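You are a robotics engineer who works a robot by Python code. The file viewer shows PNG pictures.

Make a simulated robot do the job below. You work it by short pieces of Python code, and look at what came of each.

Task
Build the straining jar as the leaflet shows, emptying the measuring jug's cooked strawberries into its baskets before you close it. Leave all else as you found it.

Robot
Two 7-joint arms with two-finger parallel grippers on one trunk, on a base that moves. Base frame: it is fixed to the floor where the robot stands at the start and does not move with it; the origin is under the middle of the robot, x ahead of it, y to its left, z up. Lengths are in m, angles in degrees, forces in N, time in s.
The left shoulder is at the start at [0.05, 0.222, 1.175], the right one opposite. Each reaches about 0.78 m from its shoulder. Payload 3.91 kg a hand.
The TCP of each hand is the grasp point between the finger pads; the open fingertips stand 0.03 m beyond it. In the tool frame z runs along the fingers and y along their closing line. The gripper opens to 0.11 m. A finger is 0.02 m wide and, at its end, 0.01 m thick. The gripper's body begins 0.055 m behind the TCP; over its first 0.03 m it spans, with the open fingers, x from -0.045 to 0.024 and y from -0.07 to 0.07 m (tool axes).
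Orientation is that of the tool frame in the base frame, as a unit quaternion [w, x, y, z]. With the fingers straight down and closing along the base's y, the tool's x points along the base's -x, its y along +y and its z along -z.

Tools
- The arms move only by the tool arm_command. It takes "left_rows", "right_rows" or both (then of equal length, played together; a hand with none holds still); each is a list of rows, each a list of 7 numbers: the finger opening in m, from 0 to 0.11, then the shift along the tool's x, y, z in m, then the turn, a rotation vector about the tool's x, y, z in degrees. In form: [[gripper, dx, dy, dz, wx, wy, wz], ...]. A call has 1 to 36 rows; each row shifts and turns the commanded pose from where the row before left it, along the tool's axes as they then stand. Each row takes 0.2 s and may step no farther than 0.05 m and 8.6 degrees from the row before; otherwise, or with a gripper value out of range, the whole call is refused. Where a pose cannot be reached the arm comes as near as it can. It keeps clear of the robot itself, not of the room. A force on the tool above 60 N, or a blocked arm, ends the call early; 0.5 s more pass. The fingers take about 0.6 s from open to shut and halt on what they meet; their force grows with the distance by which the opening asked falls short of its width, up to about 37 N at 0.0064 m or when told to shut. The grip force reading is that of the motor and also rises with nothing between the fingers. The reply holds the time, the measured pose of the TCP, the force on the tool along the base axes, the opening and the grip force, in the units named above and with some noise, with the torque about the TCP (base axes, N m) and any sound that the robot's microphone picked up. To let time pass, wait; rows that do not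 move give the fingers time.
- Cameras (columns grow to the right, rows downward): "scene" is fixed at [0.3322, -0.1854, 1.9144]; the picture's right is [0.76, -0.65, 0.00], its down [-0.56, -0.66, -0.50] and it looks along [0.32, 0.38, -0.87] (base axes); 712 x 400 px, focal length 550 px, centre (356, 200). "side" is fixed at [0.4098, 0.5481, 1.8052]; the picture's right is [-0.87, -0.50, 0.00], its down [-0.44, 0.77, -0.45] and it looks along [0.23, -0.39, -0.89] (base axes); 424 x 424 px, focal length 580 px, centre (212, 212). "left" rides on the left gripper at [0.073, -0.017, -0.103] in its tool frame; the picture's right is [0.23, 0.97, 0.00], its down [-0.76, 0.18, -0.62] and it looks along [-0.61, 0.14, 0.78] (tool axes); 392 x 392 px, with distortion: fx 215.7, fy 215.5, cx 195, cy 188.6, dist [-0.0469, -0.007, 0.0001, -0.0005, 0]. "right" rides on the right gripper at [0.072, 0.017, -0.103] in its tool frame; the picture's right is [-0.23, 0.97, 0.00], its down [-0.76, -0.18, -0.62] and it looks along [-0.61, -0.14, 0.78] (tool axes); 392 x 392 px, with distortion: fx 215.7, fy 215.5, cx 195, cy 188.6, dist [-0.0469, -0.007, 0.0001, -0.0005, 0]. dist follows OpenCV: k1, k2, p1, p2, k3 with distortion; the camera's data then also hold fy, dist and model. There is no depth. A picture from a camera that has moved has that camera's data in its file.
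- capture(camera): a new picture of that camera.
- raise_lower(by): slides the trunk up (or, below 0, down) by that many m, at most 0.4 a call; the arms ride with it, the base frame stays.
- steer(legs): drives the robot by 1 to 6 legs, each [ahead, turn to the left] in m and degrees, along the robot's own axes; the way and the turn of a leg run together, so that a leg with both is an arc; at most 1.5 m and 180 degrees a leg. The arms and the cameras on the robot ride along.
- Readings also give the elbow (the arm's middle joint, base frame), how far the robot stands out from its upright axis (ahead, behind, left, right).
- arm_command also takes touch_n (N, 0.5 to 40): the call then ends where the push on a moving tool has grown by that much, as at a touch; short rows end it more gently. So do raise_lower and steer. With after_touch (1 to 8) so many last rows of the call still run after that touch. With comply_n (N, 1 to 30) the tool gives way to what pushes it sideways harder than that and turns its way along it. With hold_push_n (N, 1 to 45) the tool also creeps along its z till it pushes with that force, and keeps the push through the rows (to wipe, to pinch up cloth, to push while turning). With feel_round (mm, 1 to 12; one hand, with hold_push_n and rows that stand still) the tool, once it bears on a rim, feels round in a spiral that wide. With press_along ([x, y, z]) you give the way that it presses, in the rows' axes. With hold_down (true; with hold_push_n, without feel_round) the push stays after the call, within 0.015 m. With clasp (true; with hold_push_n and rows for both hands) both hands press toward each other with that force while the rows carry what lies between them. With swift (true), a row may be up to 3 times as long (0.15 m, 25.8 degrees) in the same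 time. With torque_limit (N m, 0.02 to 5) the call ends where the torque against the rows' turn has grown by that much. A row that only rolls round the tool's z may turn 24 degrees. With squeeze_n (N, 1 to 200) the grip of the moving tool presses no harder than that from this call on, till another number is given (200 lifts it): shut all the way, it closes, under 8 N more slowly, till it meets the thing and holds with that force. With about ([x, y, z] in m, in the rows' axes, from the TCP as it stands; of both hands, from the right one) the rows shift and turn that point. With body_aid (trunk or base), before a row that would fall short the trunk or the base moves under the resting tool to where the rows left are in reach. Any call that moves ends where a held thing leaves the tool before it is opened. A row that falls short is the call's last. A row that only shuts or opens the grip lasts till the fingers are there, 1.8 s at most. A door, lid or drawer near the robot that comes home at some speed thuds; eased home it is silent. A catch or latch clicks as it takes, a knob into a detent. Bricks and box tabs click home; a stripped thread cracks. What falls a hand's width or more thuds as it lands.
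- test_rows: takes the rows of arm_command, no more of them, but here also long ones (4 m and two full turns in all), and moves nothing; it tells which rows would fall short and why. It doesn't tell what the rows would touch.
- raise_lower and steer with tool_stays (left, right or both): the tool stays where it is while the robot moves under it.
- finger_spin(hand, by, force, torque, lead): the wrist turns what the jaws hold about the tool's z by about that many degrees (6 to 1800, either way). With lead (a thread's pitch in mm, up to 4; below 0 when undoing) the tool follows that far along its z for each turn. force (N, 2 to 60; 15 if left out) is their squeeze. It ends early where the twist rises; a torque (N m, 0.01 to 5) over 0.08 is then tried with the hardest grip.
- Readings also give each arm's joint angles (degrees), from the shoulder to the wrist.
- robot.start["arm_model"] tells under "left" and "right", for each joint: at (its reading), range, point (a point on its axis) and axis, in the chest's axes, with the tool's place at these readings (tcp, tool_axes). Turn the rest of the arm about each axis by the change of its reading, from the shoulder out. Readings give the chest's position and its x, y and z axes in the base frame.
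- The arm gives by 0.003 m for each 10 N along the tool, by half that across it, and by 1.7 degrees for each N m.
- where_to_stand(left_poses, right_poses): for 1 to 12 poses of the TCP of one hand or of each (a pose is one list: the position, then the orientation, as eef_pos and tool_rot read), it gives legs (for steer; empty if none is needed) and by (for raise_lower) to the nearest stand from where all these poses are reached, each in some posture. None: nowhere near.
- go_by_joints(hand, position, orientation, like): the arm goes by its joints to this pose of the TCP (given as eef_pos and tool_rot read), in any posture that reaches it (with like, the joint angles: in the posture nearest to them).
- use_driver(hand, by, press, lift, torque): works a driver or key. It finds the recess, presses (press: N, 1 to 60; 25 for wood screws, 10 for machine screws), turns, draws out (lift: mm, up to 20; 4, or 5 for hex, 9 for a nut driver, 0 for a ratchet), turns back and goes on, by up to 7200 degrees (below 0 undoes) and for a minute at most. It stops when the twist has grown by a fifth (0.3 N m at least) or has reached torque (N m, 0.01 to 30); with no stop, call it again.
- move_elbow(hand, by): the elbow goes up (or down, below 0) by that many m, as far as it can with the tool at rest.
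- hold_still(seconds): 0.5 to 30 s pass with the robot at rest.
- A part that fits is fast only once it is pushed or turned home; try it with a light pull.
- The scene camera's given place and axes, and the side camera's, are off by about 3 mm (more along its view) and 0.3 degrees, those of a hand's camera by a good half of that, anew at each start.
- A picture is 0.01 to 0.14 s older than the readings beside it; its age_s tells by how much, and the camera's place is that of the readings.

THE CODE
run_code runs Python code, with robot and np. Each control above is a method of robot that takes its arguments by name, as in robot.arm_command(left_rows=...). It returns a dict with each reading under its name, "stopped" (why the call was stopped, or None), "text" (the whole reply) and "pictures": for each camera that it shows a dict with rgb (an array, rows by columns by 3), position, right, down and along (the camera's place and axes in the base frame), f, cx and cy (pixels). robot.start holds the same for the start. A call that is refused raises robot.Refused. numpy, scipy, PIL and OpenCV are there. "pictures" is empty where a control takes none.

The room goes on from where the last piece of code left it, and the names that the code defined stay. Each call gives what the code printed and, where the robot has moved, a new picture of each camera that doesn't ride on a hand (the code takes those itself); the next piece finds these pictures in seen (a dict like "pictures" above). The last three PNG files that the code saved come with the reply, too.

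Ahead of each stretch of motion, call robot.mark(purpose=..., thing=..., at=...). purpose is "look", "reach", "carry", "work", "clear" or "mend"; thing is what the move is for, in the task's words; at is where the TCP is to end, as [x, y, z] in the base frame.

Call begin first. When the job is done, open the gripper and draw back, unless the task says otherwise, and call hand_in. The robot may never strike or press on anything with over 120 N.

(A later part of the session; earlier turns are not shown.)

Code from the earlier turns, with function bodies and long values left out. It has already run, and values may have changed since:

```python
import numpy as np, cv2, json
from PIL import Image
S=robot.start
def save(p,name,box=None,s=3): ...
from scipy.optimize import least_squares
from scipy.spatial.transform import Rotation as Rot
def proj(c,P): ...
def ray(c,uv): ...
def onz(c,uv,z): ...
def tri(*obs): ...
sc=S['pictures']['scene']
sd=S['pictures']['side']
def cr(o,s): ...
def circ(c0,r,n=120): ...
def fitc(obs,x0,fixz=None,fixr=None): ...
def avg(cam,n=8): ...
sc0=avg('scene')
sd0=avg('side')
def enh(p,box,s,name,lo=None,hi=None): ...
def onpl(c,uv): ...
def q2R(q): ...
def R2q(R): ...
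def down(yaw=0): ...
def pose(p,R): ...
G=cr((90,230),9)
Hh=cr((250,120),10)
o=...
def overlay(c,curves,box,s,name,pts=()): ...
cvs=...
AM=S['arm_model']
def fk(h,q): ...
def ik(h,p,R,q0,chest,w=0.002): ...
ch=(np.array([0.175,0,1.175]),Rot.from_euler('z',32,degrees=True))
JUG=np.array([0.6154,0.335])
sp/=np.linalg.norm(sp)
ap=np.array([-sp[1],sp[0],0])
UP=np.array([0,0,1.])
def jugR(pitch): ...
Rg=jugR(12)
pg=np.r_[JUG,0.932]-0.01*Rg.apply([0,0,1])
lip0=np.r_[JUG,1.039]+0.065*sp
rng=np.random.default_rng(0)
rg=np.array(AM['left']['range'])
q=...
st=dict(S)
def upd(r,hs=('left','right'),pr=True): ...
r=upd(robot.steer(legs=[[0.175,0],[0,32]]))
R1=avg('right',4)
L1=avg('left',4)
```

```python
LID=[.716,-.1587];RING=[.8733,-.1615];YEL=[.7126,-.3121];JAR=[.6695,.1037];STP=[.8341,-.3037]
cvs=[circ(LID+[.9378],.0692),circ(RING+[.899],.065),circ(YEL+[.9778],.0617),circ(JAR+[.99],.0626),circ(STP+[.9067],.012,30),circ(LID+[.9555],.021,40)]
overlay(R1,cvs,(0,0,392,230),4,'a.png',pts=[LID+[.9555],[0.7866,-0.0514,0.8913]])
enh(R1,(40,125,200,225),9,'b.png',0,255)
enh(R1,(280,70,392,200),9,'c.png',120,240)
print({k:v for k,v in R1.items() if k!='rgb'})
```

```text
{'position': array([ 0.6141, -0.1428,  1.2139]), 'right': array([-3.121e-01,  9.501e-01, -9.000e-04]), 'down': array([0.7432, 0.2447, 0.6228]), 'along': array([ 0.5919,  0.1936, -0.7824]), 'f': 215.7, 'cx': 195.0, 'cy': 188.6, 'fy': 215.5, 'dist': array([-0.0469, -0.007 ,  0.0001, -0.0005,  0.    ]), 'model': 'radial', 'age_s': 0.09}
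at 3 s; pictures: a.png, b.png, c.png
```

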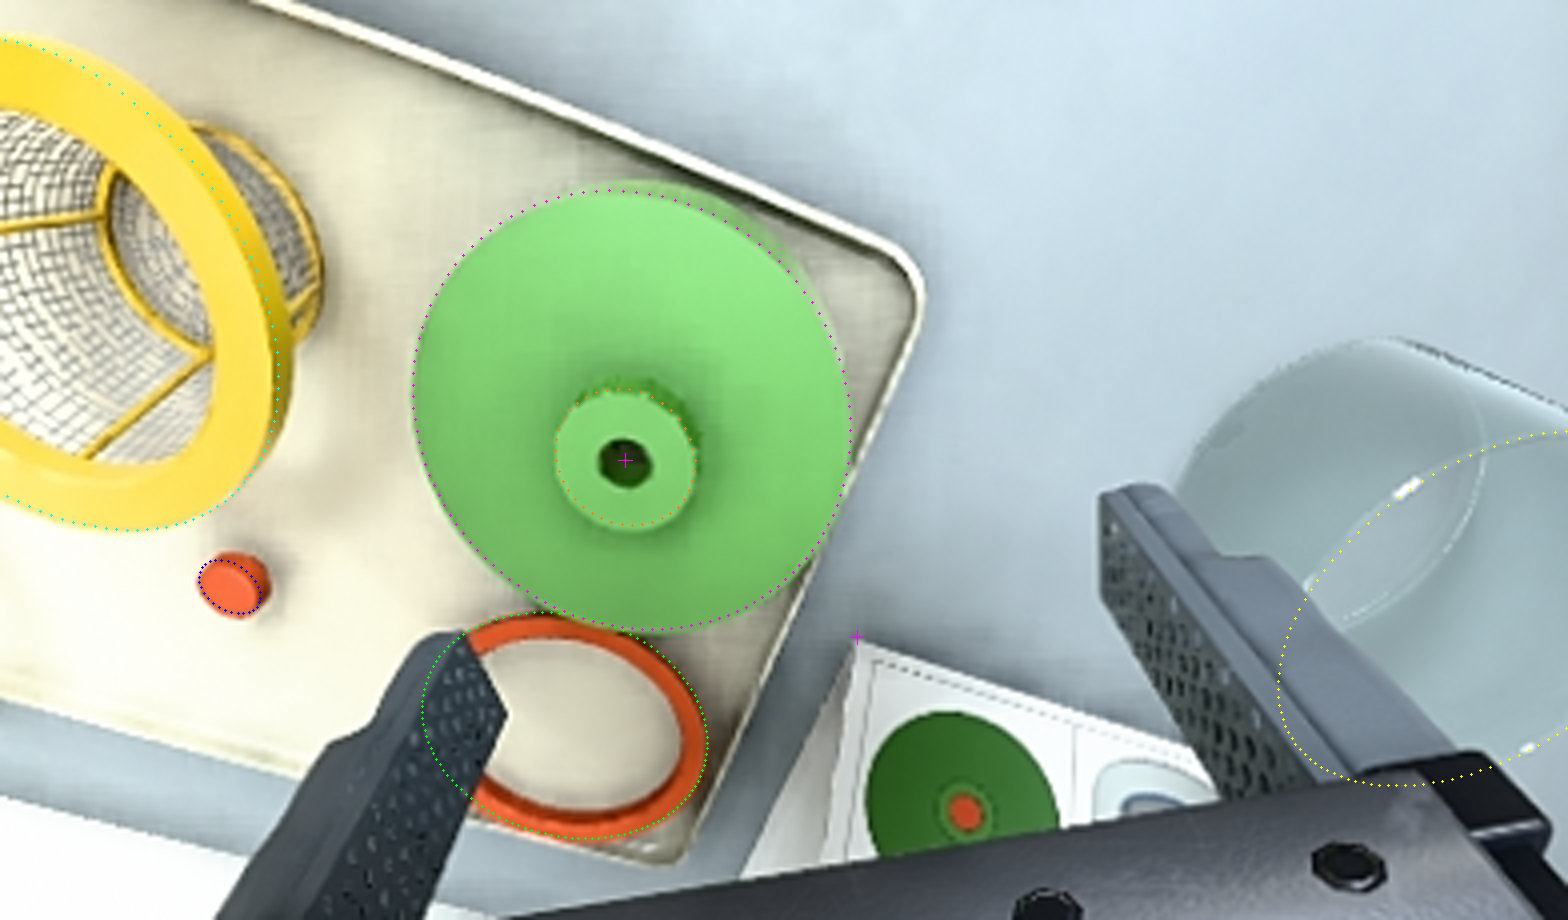

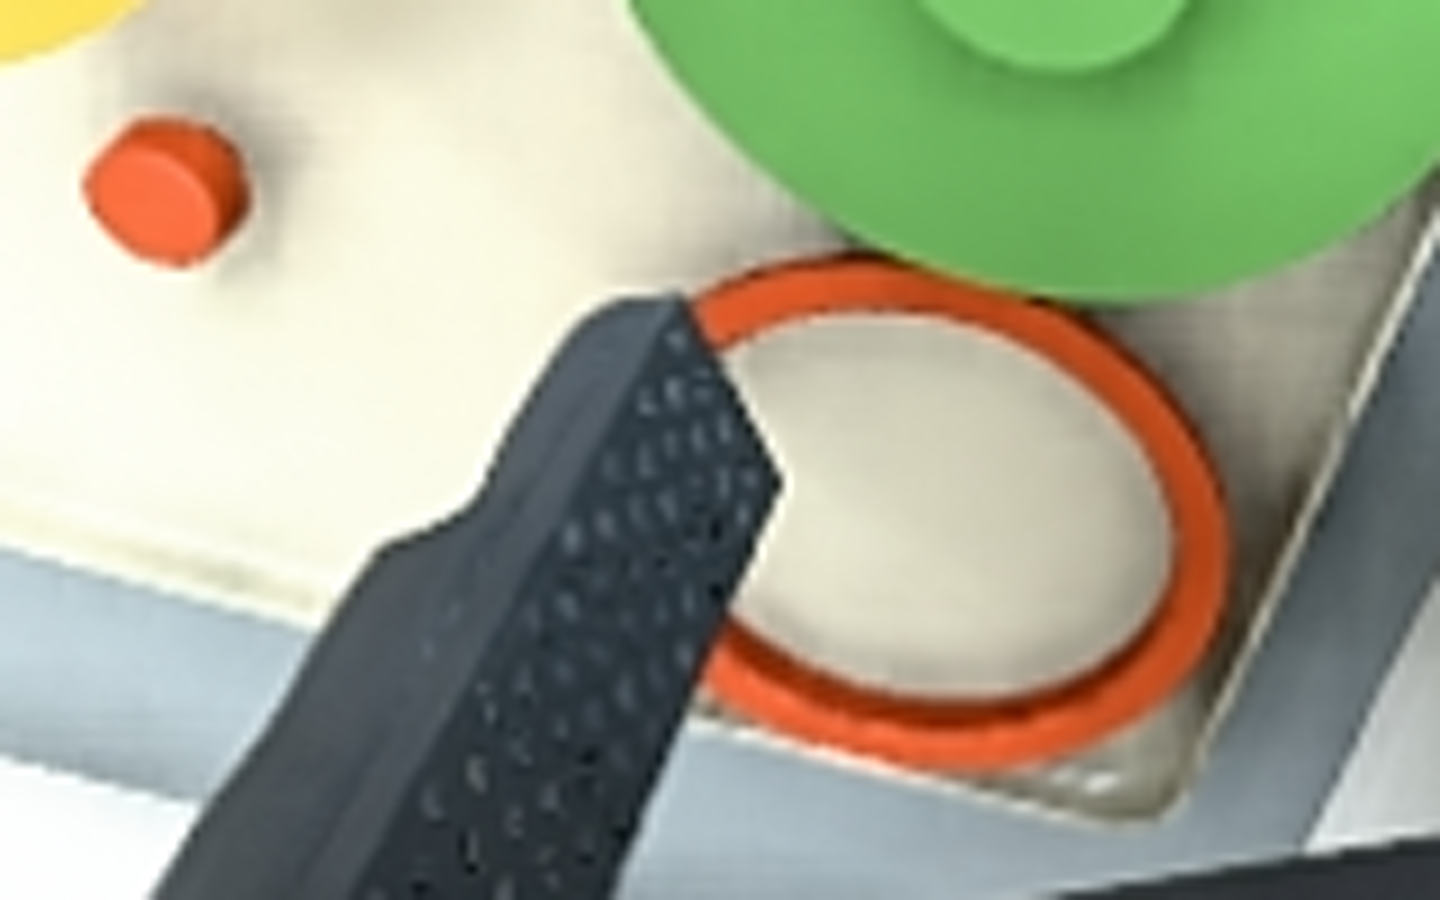

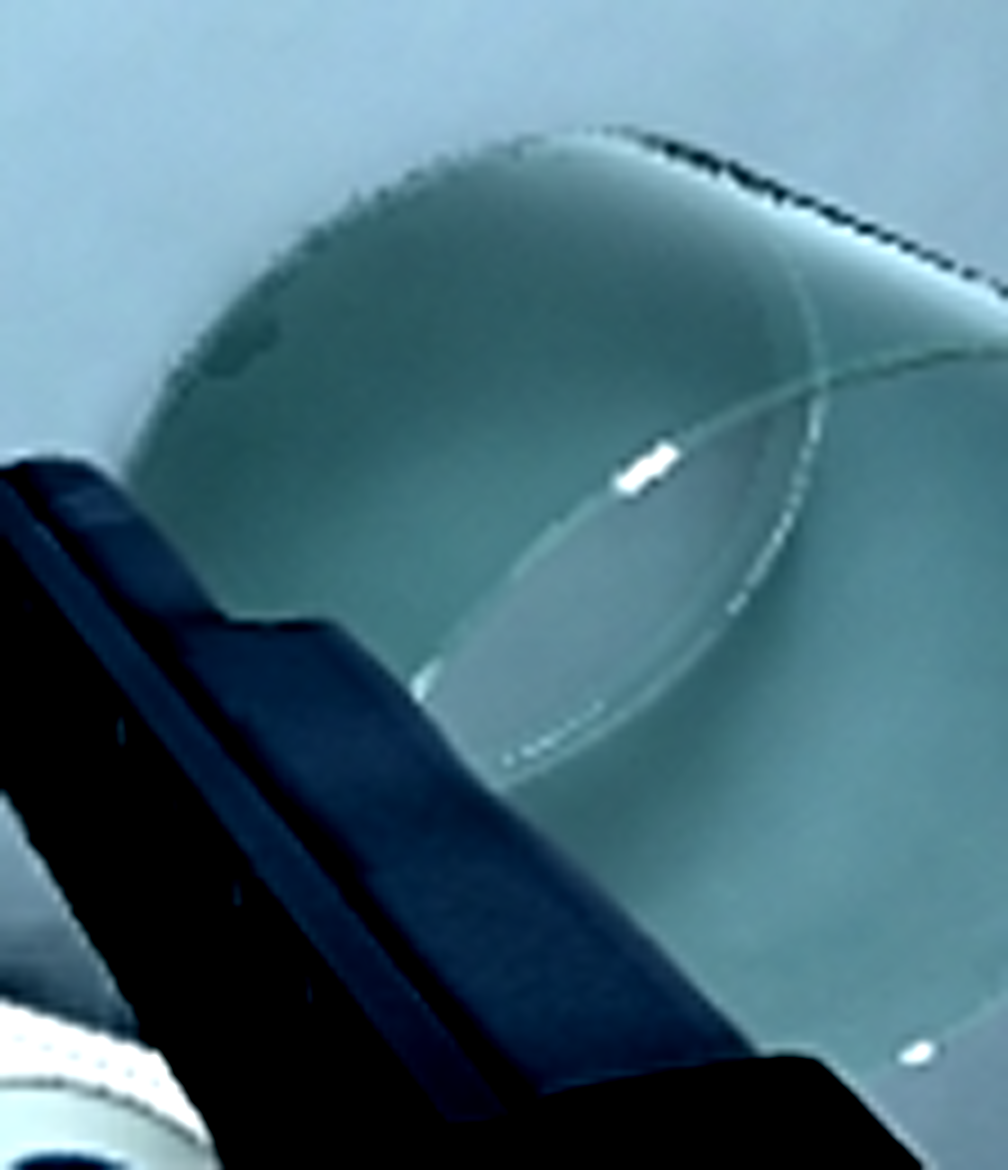

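```python
from scipy.spatial.transform import Slerp
from scipy.ndimage import gaussian_filter1d
cmd={}
def cur(h): return np.array(st[h+'_eef_pos'],float),q2R(st[h+'_tool_rot'])
def getcmd(h): return cmd[h] if h in cmd else cur(h)+(st[h+'_gripper_width'],)
def plan(h,wps,v=0.04,w=7.5,rnd=0.02,ease=True,start=None):
    """wps: (pos,R or None,grip or None); rounded corners, eased ends"""
    p,R,g=start or getcmd(h);P=[p];Rs=[R];Gs=[g]
    for a,b,c in wps:
        P.append(np.array(a,float));Rs.append(Rs[-1] if b is None else b);Gs.append(Gs[-1] if c is None else c)
    L=[max(np.linalg.norm(P[i+1]-P[i])/v,np.degrees((Rs[i].inv()*Rs[i+1]).magnitude())/w,1e-3) for i in range(len(P)-1)]
    s=np.r_[0,np.cumsum(L)];N=600;ss=np.linspace(0,s[-1],N)
    Q=Slerp(s,Rot.concatenate(Rs))(ss).as_quat()
    for i in range(1,N):
        if Q[i]@Q[i-1]<0:Q[i]*=-1
    X=np.c_[np.stack([np.interp(ss,s,np.array(P)[:,k]) for k in range(3)],1),Q]
    if len(wps)>1 and rnd>0:
        sg=min(rnd/v/s[-1]*N,N/5)
        Xp=np.r_[2*X[0]-X[:0:-1],X,2*X[-1]-X[-2::-1]];X=gaussian_filter1d(Xp,sg,axis=0)[N-1:2*N-1]
    n=max(1,int(np.ceil(s[-1])))
    if ease:
        n=2
        while True:
            wt=np.minimum(1,np.minimum(np.arange(1,n+1),np.arange(n,0,-1))/2.6)
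            if wt.sum()>=s[-1]:break
            n+=1
    else: wt=np.ones(n)
    u=np.cumsum(wt)/wt.sum()*s[-1];out=[]
    for x in u:
        y=np.array([np.interp(x,ss,X[:,k]) for k in range(7)]);out.append((y[:3],Rot.from_quat(y[3:]),float(np.interp(x,s,Gs))))
    return out
def torows(h,poses,start=None):
    p,R=(start or getcmd(h))[:2];rows=[]
    for p2,R2,g in poses:
        rows.append([float(np.clip(g,0,0.11))]+[float(x) for x in R.inv().apply(p2-p)]+[float(x) for x in np.degrees((R.inv()*R2).as_rotvec())]);p,R=p2,R2
    return rows
def test(h,poses):
    t=robot.test_rows(**{h+'_rows':torows(h,poses)});print(len(poses),'rows:',t['text']);return t
def run(h,poses,pr=True,**kw):
    r=robot.arm_command(**{h+'_rows':torows(h,poses)},**kw);upd(r,(h,),pr)
    p,R=cur(h)
    if r['stopped']: cmd[h]=(p,R,poses[-1][2])
    else: cmd[h]=poses[-1]
    if pr: print('   err mm',((p-poses[-1][0])*1000).round(1),'deg',np.degrees((R*poses[-1][1].inv()).as_rotvec()).round(2),'chest',r.get('chest position'))
    return r
def move(h,wps,v=0.04,w=7.5,rnd=0.02,ease=True,**kw): return run(h,plan(h,wps,v,w,rnd,ease),**kw)
def grip(h,g,n=1,**kw):
    p,R,_=getcmd(h);return run(h,[(p,R,g)]*n,**kw)
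def pinch(c,r,psi): return np.array(c)[:2]-r*np.array([np.sin(np.radians(psi)),-np.cos(np.radians(psi))])
pr_=pinch(RING,0.0595,125)
ps=plan('right',[(np.r_[pr_+[-0.005,0],1.02],down(120),0.034),(np.r_[pr_,0.955],down(125),0.03)])
t=test('right',ps);print({k:v for k,v in t.items() if k not in S})
```

```text
16 rows: every row is in reach
{'every row is in reach': ''}
at 3 s; pictures: scene, side
```

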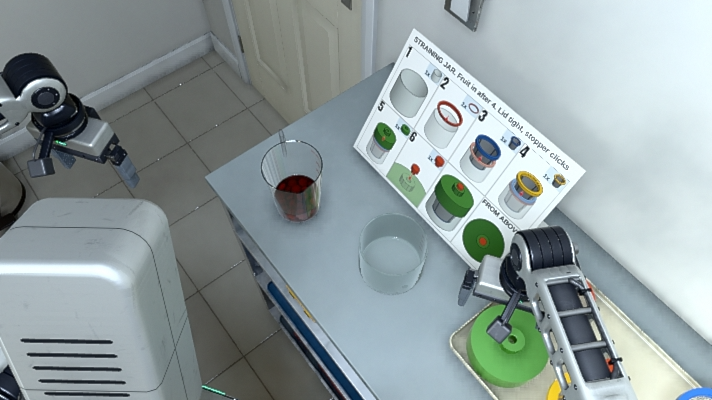

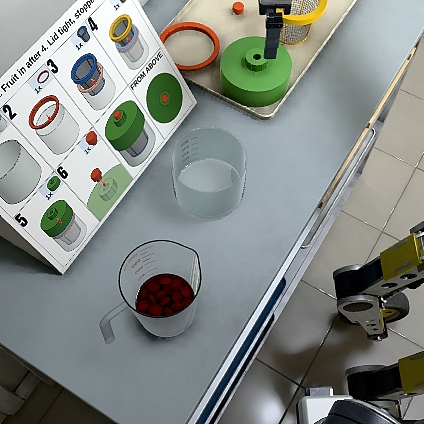

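```python
robot.mark(purpose='reach',thing='red ring',at=[float(pr_[0]),float(pr_[1]),0.922])
run('right',ps)
R2=avg('right',4)
overlay(R2,[circ(RING+[.899],.065),circ(RING+[.899],.054)],(0,0,392,260),4,'a.png',pts=[np.r_[pr_,0.899]])
```

```text
t 6.9 stopped: None
right [0.8257, -0.1965, 0.9553] [0.001, 0.888, -0.46, -0.001] F [0.2, -0.1, -0.6] T [0.01, 0.05, 0.0] w 0.03 0.0 q [-54.9, 117.2, 30.0, 75.0, 113.6, -68.5, -94.4] el [0.5825, -0.3204, 1.2434]
   right joints allow a turn about the tool's z of [290.0, -80.0]
   err mm [ 1.1 -0.9  0.3] deg [-0.05  0.15  0.23] chest [0.1803, -0.0003, 1.1747]
at 7 s; pictures: scene, side, a.png
```

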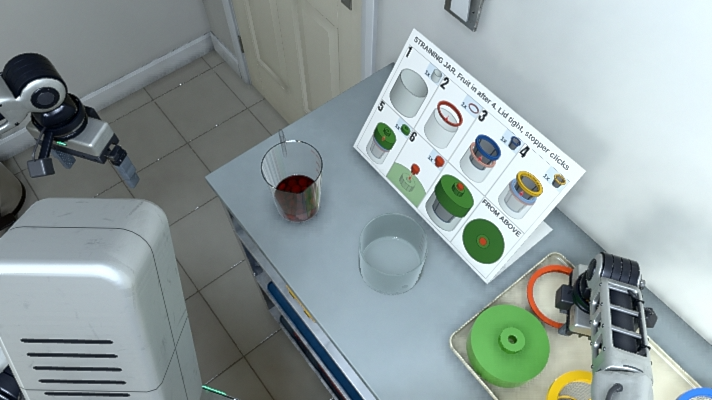

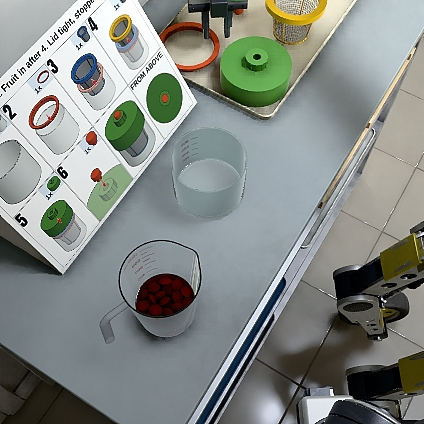

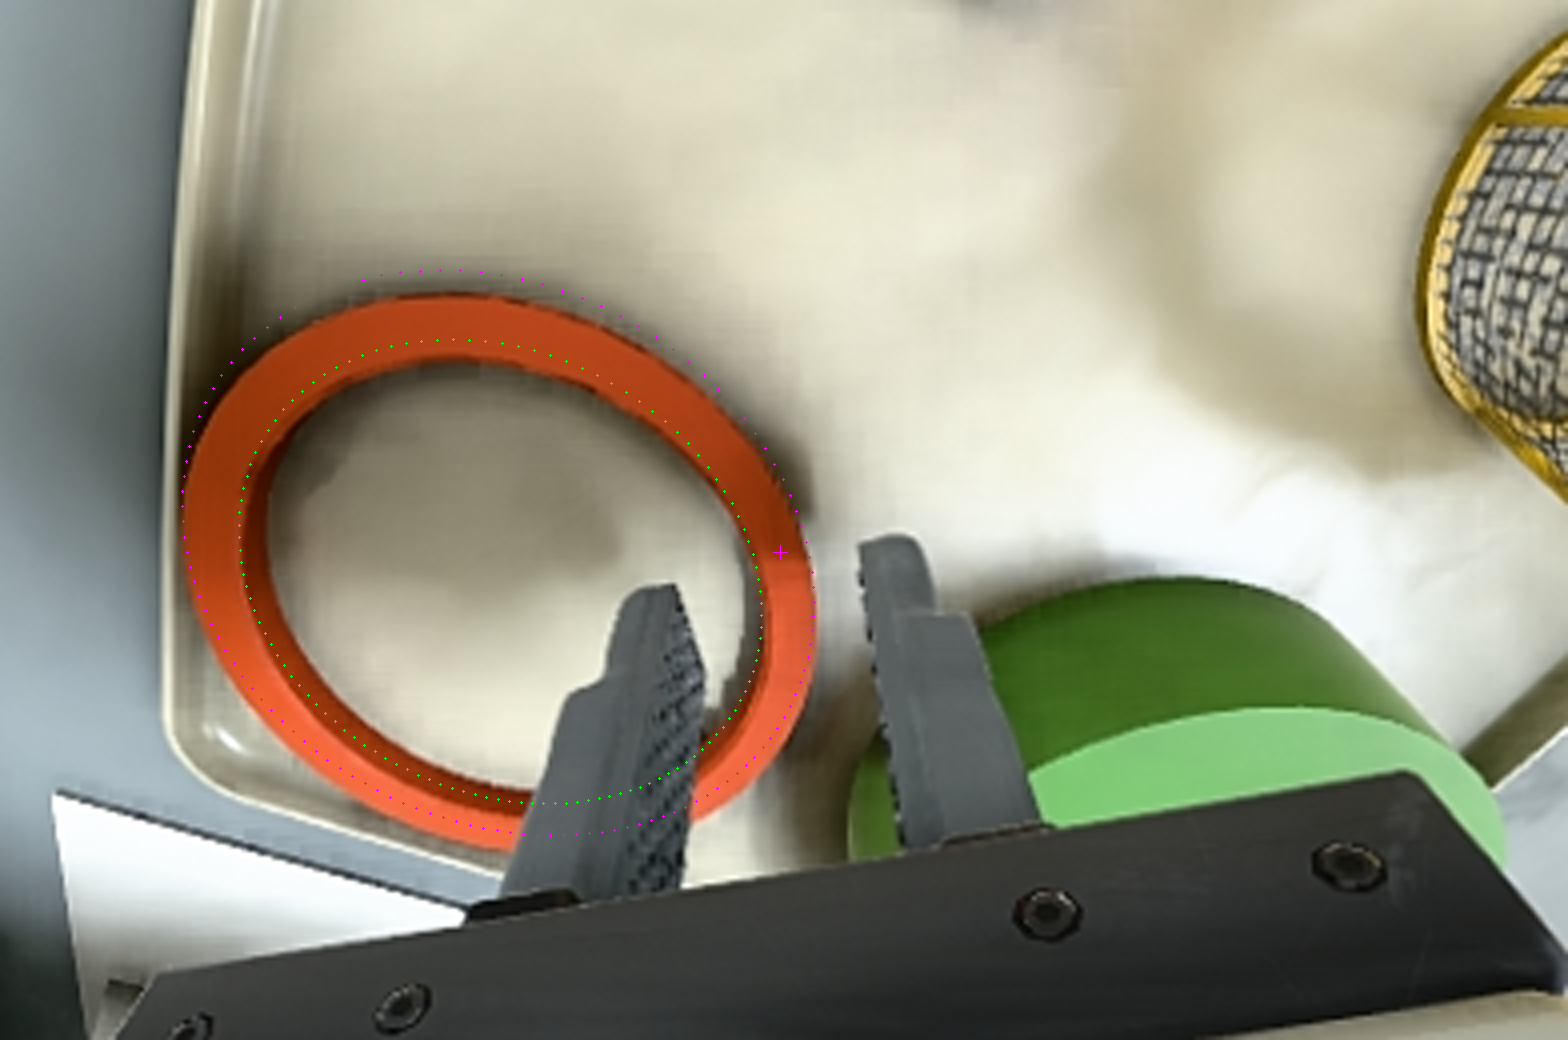

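```python
from scipy.ndimage import map_coordinates
R2['tcp']=cur('right');R1['tcp']=(np.array([0.6845,-0.1187,1.1082]),q2R([0,-0.27,0.963,0]))
def camtool(c):
    p,R=c['tcp'];d=dict(c);d['position']=R.inv().apply(c['position']-p)
    for k in('right','down','along'):d[k]=R.inv().apply(c[k])
    return d
for c in (R1,R2): print({k:camtool(c)[k].round(4) for k in('position','right','down','along')})
tp=lambda w:[[sx*.01,sy*w/2,.03] for sx in(1,-1) for sy in(-1,1)]
overlay(camtool(R1),[],(80,100,320,220),6,'a.png',pts=tp(.11));overlay(camtool(R2),[],(130,120,260,220),10,'b.png',pts=tp(.03))
def edges(c,cen,r,feat,sign,rad=5,n=90,thr=10,keep=None):
    """edge points near a projected circle; sign=+1: feature falls going outward"""
    im=feat(np.asarray(c['rgb'],float));U=proj(c,circ(cen,r,n));T=np.roll(U,-1,0)-np.roll(U,1,0);Nn=np.c_[T[:,1],-T[:,0]];Nn/=np.linalg.norm(Nn,axis=1)[:,None]
    O=proj(c,circ(cen,r*1.01,n))-U;Nn*=np.sign((Nn*O).sum(1))[:,None];out=[];s=np.arange(-rad,rad+.01,.1)
    for i,(u,nn) in enumerate(zip(U,Nn)):
        if not(rad+1<u[0]<im.shape[1]-rad-1 and rad+1<u[1]<im.shape[0]-rad-1):continue
        Q=u+s[:,None]*nn-0.5;v=map_coordinates(im,[Q[:,1],Q[:,0]],order=1);g=-sign*gaussian_filter1d(v,6,order=1,mode='nearest')*10
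        k=np.argmax(g)
        if g[k]>thr and 3<k<len(s)-4:
            e=u+s[k]*nn
            if keep is None or keep(e,360*i/n):out.append(e)
    return np.array(out).reshape(-1,2)
fred=lambda a:(a[...,0]-a[...,1])/(a[...,0]+a[...,1]+20)*200
fgreen=lambda a:(a[...,1]-a[...,0])/(a[...,0]+a[...,1]+20)*200
fyel=lambda a:(a[...,1]-a[...,2])/(a[...,2]+a[...,1]+20)*200
fblue=lambda a:(a[...,2]-a[...,0])/(a[...,2]+a[...,0]+20)*200
flum=lambda a:a.mean(-1)
Er={k:edges(c,RING+[.899],.065,fred,1,rad) for k,c,rad in[('R1',R1,3),('R2',R2,9),('sc',sc0,3),('sd',sd0,3)]}
cams=dict(R1=R1,R2=R2,sc=sc0,sd=sd0)
for z in(0.897,0.900,0.903):
    for k in Er: print(z,k,len(Er[k]),fitc([(cams[k],u) for u in Er[k]],RING+[.899,.065],fixz=z))
```

```text
{'position': array([ 0.0727,  0.016 , -0.1057]), 'right': array([-2.273e-01,  9.739e-01,  9.000e-04]), 'down': array([-0.7621, -0.1773, -0.6228]), 'along': array([-0.6063, -0.1423,  0.7824])}
{'position': array([ 0.0725,  0.0174, -0.104 ]), 'right': array([-2.272e-01,  9.739e-01,  4.000e-04]), 'down': array([-0.7623, -0.1776, -0.6224]), 'along': array([-0.6061, -0.1418,  0.7826])}
0.897 R1 68 (array([ 0.8768, -0.1613,  0.897 ,  0.0664]), np.float64(0.41))
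0.897 R2 81 (array([ 0.8723, -0.1551,  0.897 ,  0.0678]), np.float64(1.13))
0.897 sc 90 (array([ 0.8739, -0.1614,  0.897 ,  0.0654]), np.float64(0.31))
0.897 sd 69 (array([ 0.8741, -0.1618,  0.897 ,  0.066 ]), np.float64(0.55))
0.9 R1 68 (array([ 0.8743, -0.1611,  0.9   ,  0.0658]), np.float64(0.41))
0.9 R2 81 (array([ 0.8719, -0.1572,  0.9   ,  0.0665]), np.float64(1.13))
0.9 sc 90 (array([ 0.8723, -0.1615,  0.9   ,  0.0652]), np.float64(0.31))
0.9 sd 69 (array([ 0.8726, -0.1595,  0.9   ,  0.0658]), np.float64(0.55))
0.903 R1 68 (array([ 0.8718, -0.1609,  0.903 ,  0.0651]), np.float64(0.41))
0.903 R2 81 (array([ 0.8716, -0.1592,  0.903 ,  0.0653]), np.float64(1.13))
0.903 sc 90 (array([ 0.8707, -0.1616,  0.903 ,  0.065 ]), np.float64(0.31))
0.903 sd 69 (array([ 0.8711, -0.1571,  0.903 ,  0.0656]), np.float64(0.55))
at 7 s; pictures: a.png, b.png
```

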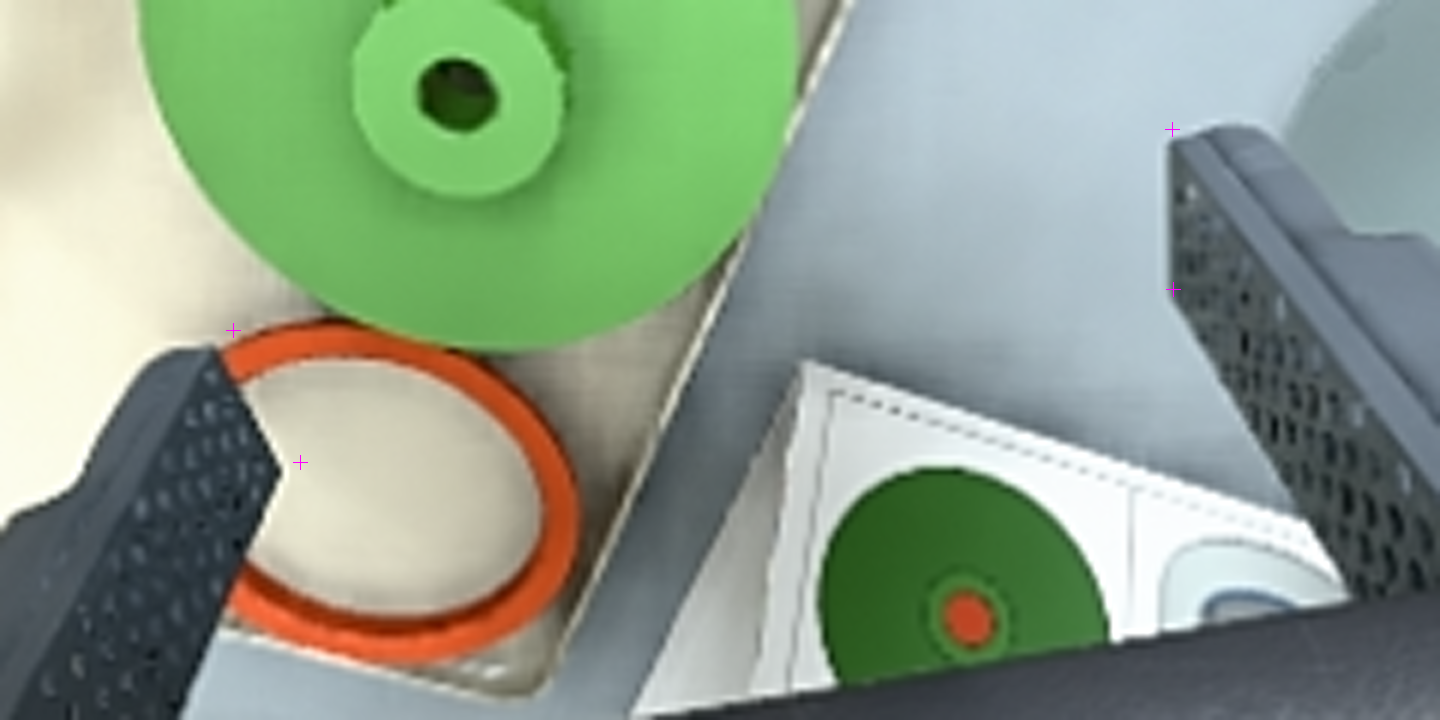

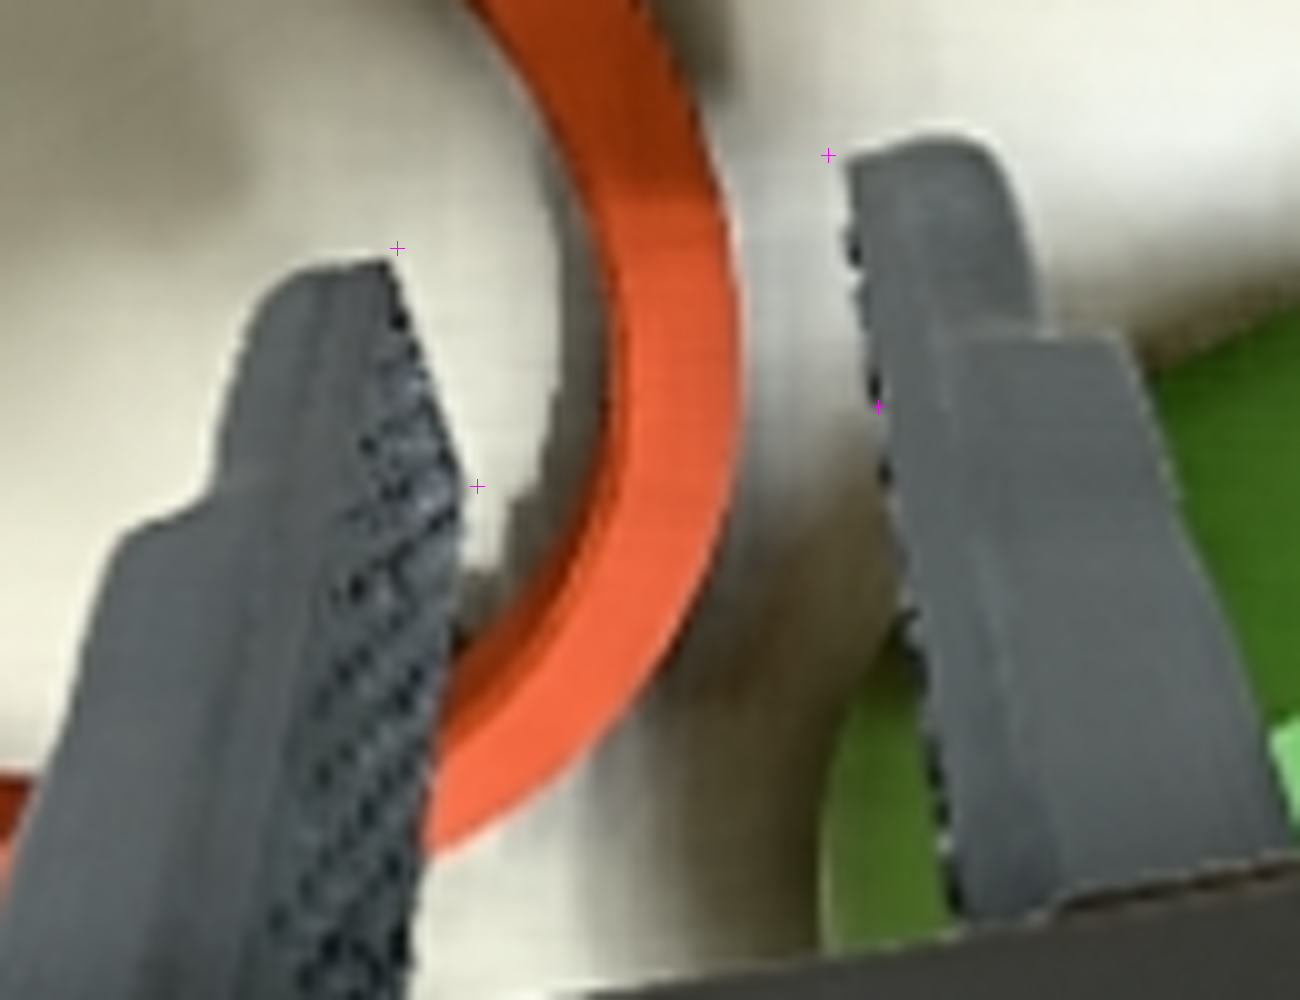

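```python
def avg(cam,n=6):
    rs=[robot.capture(camera=cam) for i in range(n)];ps=[r['pictures'][cam] for r in rs]
    p=dict(ps[-1]); p['rgb']=np.mean([np.asarray(q['rgb'],float) for q in ps],0)
    for k in('position','right','down','along'):p[k]=np.mean([q[k] for q in ps],0)
    if cam in('left','right'):
        if cam+'_eef_pos' in rs[-1]:
            p['tcp']=(np.mean([r[cam+'_eef_pos'] for r in rs],0),Rot.concatenate([q2R(r[cam+'_tool_rot']) for r in rs]).mean());upd(rs[-1],pr=False)
        else: p['tcp']=cur(cam)
    return p
r=robot.capture(camera='right');print([k for k in r])
R2=avg('right',8);print(R2['tcp'][0],camtool(R2)['position'])
cen=[.8714,-.160]
overlay(R2,[circ(cen+[.9045],.0647),circ(cen+[.9045],.0535),circ(cen+[.8945],.0535)],(40,65,215,220),8,'a.png')
a=R2['rgb'][65:220,40:215,0];a=cv2.resize(a,None,fx=8,fy=8,interpolation=cv2.INTER_CUBIC);Image.fromarray(np.clip((a-40)*1.3,0,255).astype(np.uint8)).save('b.png')
```

```text
['stopped', 'text', 'taken', 'pictures']
[ 0.8257 -0.1965  0.9553] [ 0.07253089  0.01740924 -0.10401556]
at 7 s; pictures: a.png, b.png
```

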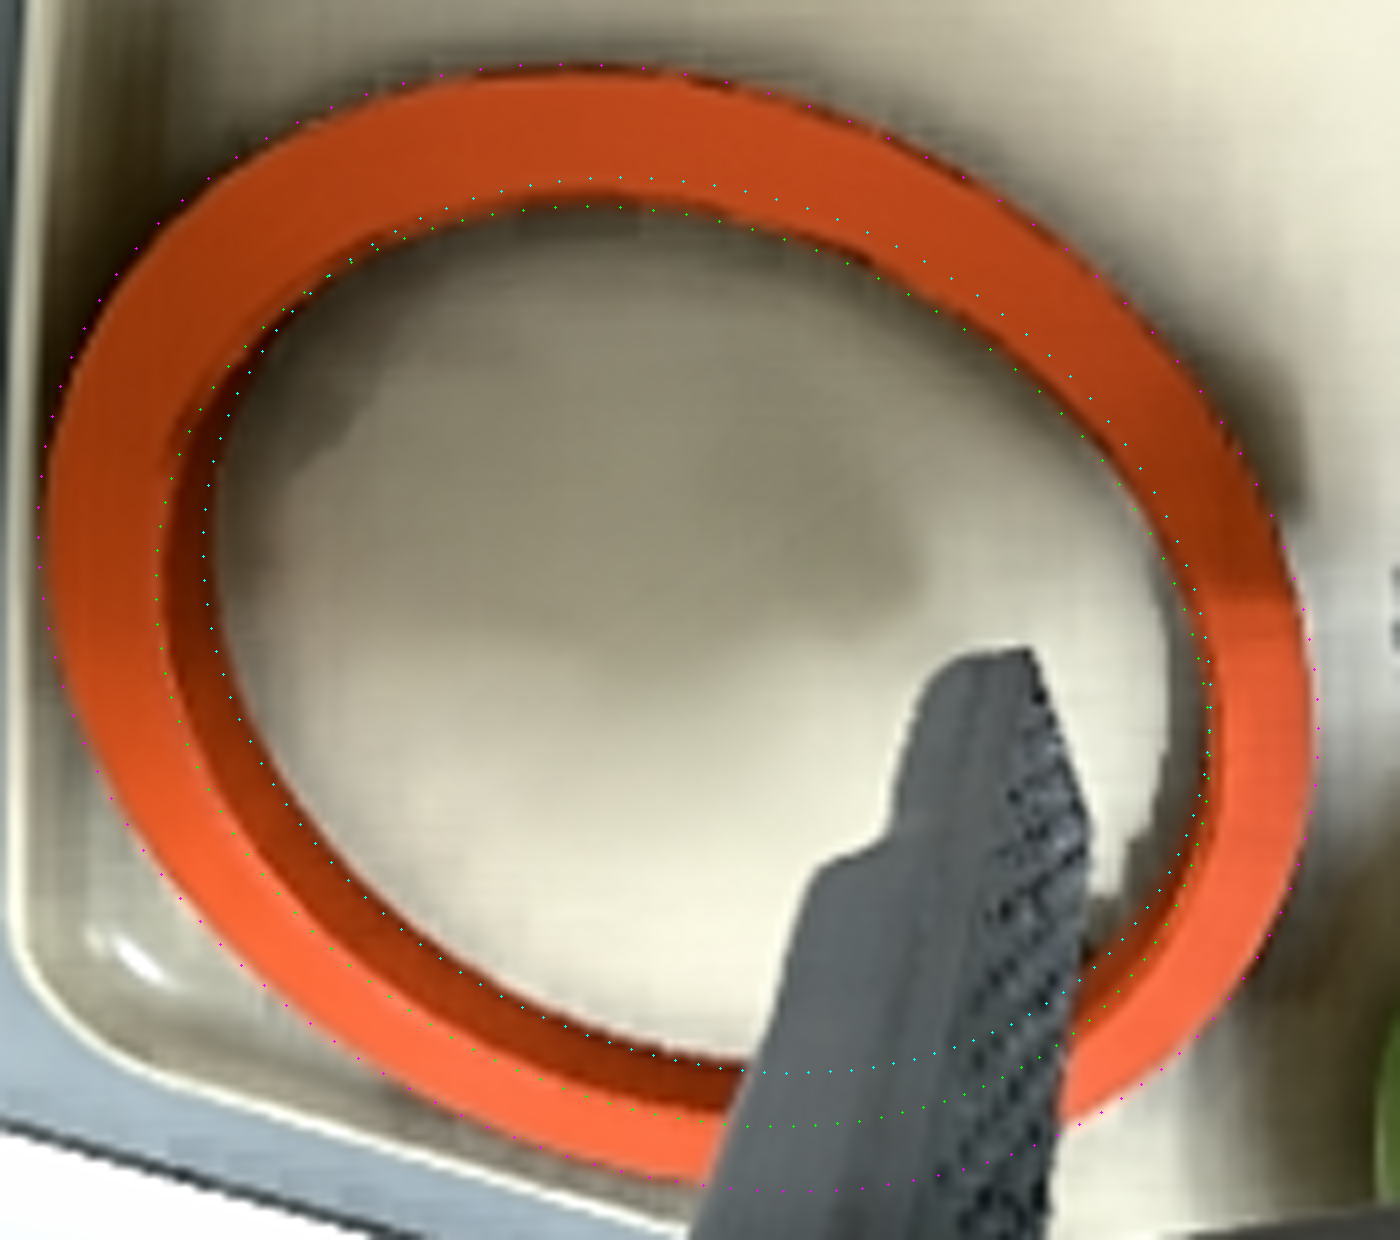

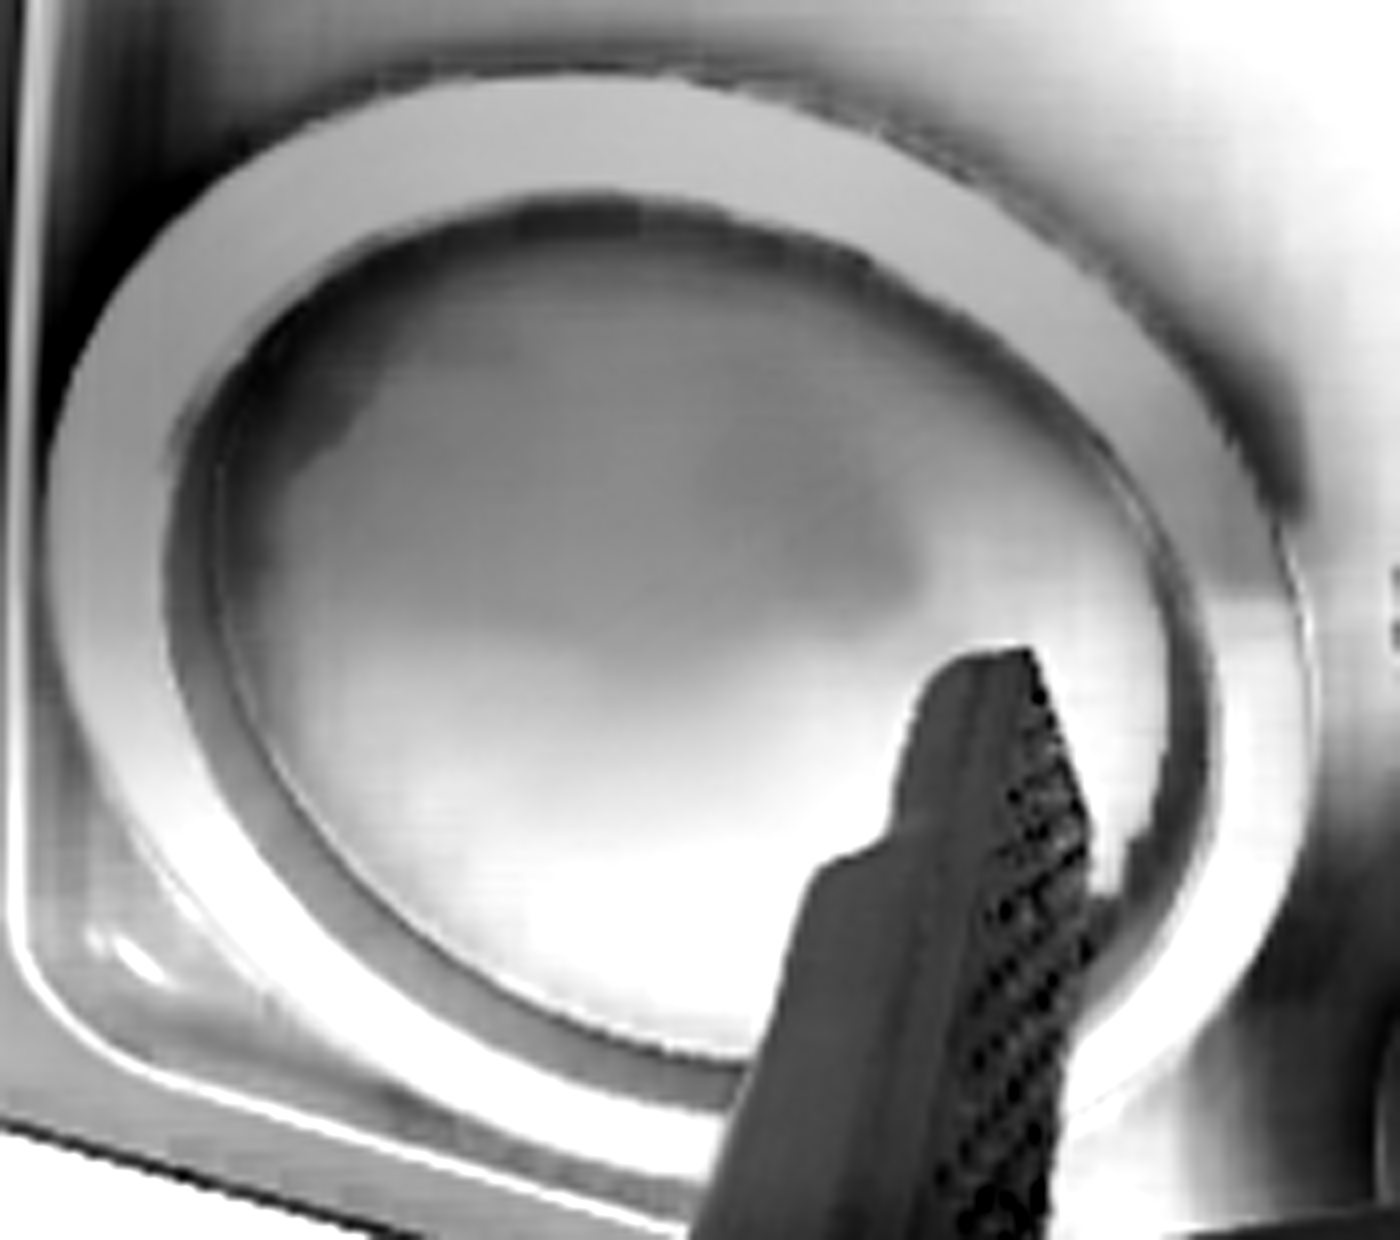

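```python
pr_=pinch([.8716,-.1603],0.0588,125)-np.array([0.0009,-0.0007])
r=move('right',[(np.r_[pr_,0.9262],down(125),0.026)],v=0.008,touch_n=4)
if r['stopped']:
    p,R,g=getcmd('right');move('right',[(p+[0,0,0.002],down(125),None)])
grip('right',0.0,squeeze_n=25)
R3=avg('right',4);save(R3,'a.png',(0,0,392,260),4)
```

```text
t 8.7 stopped: None
right [0.8231, -0.1938, 0.9289] [0.0, 0.888, -0.46, -0.001] F [-0.8, -0.2, 0.2] T [-0.01, 0.0, -0.02] w 0.0269 0.0 q [-57.5, 119.3, 26.4, 74.8, 116.5, -62.7, -94.9] el [0.5916, -0.3091, 1.2424]
   right joints allow a turn about the tool's z of [290.0, -80.0]
   err mm [ 0.6 -0.5  2.7] deg [0.05 0.1  0.23] chest [0.1802, -0.0003, 1.1747]
t 10.2 stopped: None
right [0.823, -0.1938, 0.9287] [-0.001, 0.888, -0.46, 0.0] F [0.4, -0.2, -0.2] T [0.0, -0.05, -0.02] w 0.0103 22.3 q [-57.5, 119.2, 26.5, 74.9, 116.4, -62.6, -94.9] el [0.5908, -0.3091, 1.2426]
   left_mean force [-0.07, -0.01, -0.13]
   right_mean force [-0.15, -0.14, 0.47]
   right joints allow a turn about the tool's z of [290.0, -80.0]
   err mm [ 0.5 -0.5  2.5] deg [ 0.1  -0.05  0.23] chest [0.1803, -0.0003, 1.1746]
at 10 s; pictures: scene, side, a.png
```

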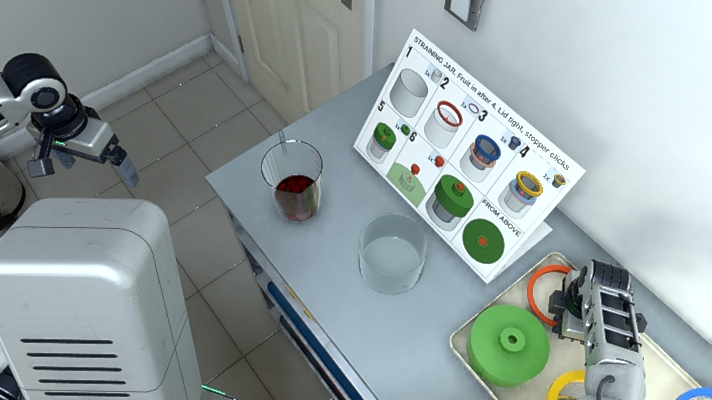

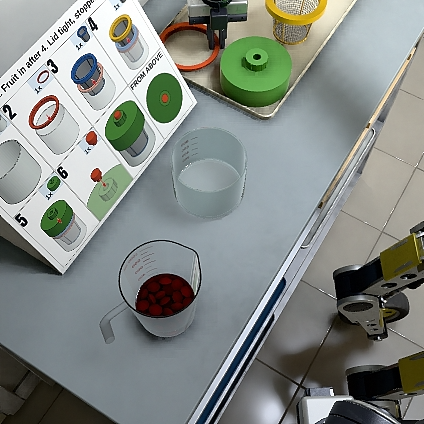

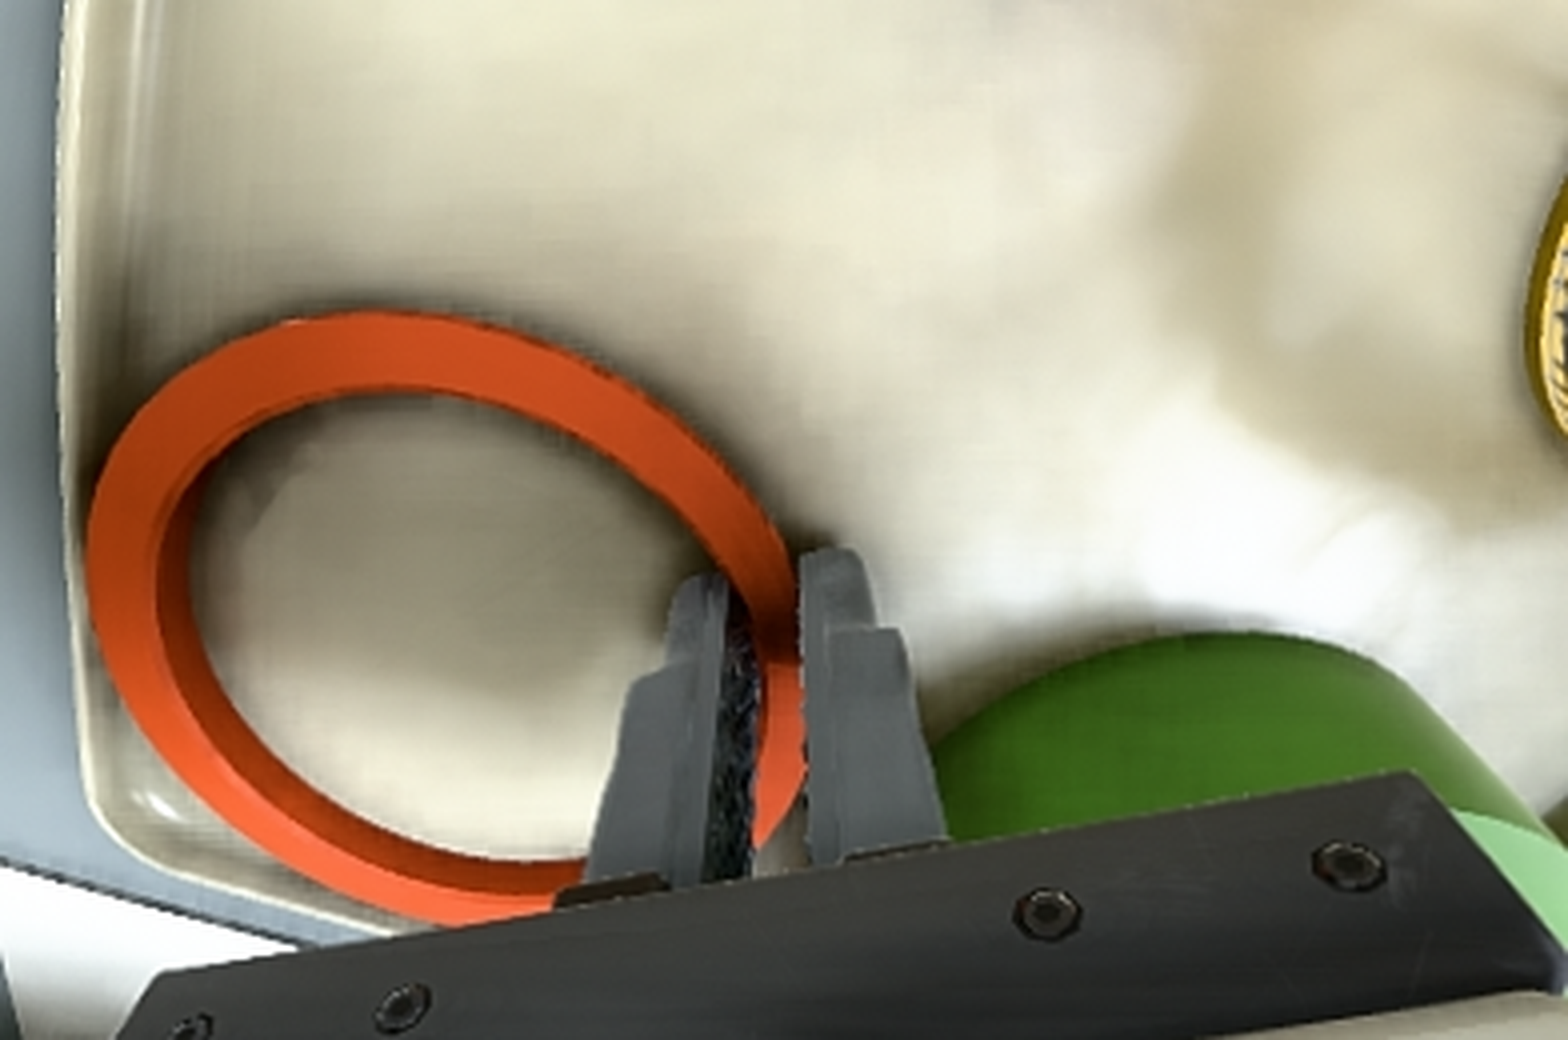

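```python
fR=lambda a:a[...,0]
def circ3(c0,r,rv,n=120): return np.array(c0)+Rot.from_rotvec([rv[0],rv[1],0]).apply(circ([0,0,0],r,n))
def cdist(c,P,E):
    U=proj(c,P);T=np.roll(U,-1,0)-np.roll(U,1,0);T/=np.linalg.norm(T,axis=1)[:,None]
    k=((E[:,None]-U[None])**2).sum(-1).argmin(1);e=E-U[k];return T[k,0]*e[:,1]-T[k,1]*e[:,0]
def fit3(obs,x0,fix={}):
    """obs: (cam,edges); x=[cx,cy,z,r,rx,ry]"""
    x0=np.array(list(x0)+[0]*(6-len(x0)),float)
    for k in fix:x0[k]=fix[k]
    fr=[i for i in range(6) if i not in fix]
    def f(y):
        x=x0.copy();x[fr]=y;P=circ3(x[:3],x[3],x[4:],720);return np.concatenate([cdist(c,P,np.asarray(E,float)) for c,E in obs])
    r=least_squares(f,x0[fr],loss='soft_l1',x_scale=0.01);r=least_squares(f,r.x,loss='cauchy',f_scale=0.5,x_scale=0.01);x=x0.copy();x[fr]=r.x
    return x.round(4),round(float(np.median(np.abs(r.fun))),2)
E3=edges(R3,cen+[.9045],.0645,fred,1,6);E2=edges(R2,cen+[.9045],.0645,fred,1,4)
print(fit3([(R2,E2),(R3,E3)],cen+[.9045,.0645],{4:0,5:0}))
print(fit3([(R2,E2),(R1,Er['R1'])],cen+[.9045,.0645],{4:0,5:0}))
for c,Ee in((R2,E2),(R3,E3)): print(fit3([(c,Ee)],cen+[.9045,.0645],{3:.0645}),fit3([(c,Ee)],cen+[.9045,.0645],{3:.0645,4:0,5:0}))
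pj=pinch([.669,.1037],0.0588,100)
p,R,g=getcmd('right')
ps=plan('right',[(p+[0,0,0.07],None,None),([0.72,-0.17,1.065],down(118),None),([0.63,-0.03,1.07],down(105),None),(np.r_[pj,1.055],down(100),None)],v=0.03)
test('right',ps);
```

```text
(array([ 0.8717, -0.1568,  0.8995,  0.0669,  0.    ,  0.    ]), 0.42)
(array([ 0.8713, -0.1602,  0.9042,  0.0647,  0.    ,  0.    ]), 0.34)
(array([ 0.8714, -0.1604,  0.9047,  0.0645,  0.0042,  0.0019]), 0.37) (array([ 0.8713, -0.1605,  0.9048,  0.0645,  0.    ,  0.    ]), 0.35)
(array([ 0.8706, -0.161 ,  0.9046,  0.0645,  0.0033, -0.0019]), 0.35) (array([ 0.8706, -0.161 ,  0.9048,  0.0645,  0.    ,  0.    ]), 0.34)
18 rows: every row is in reach
at 10 s; pictures: scene, side
```

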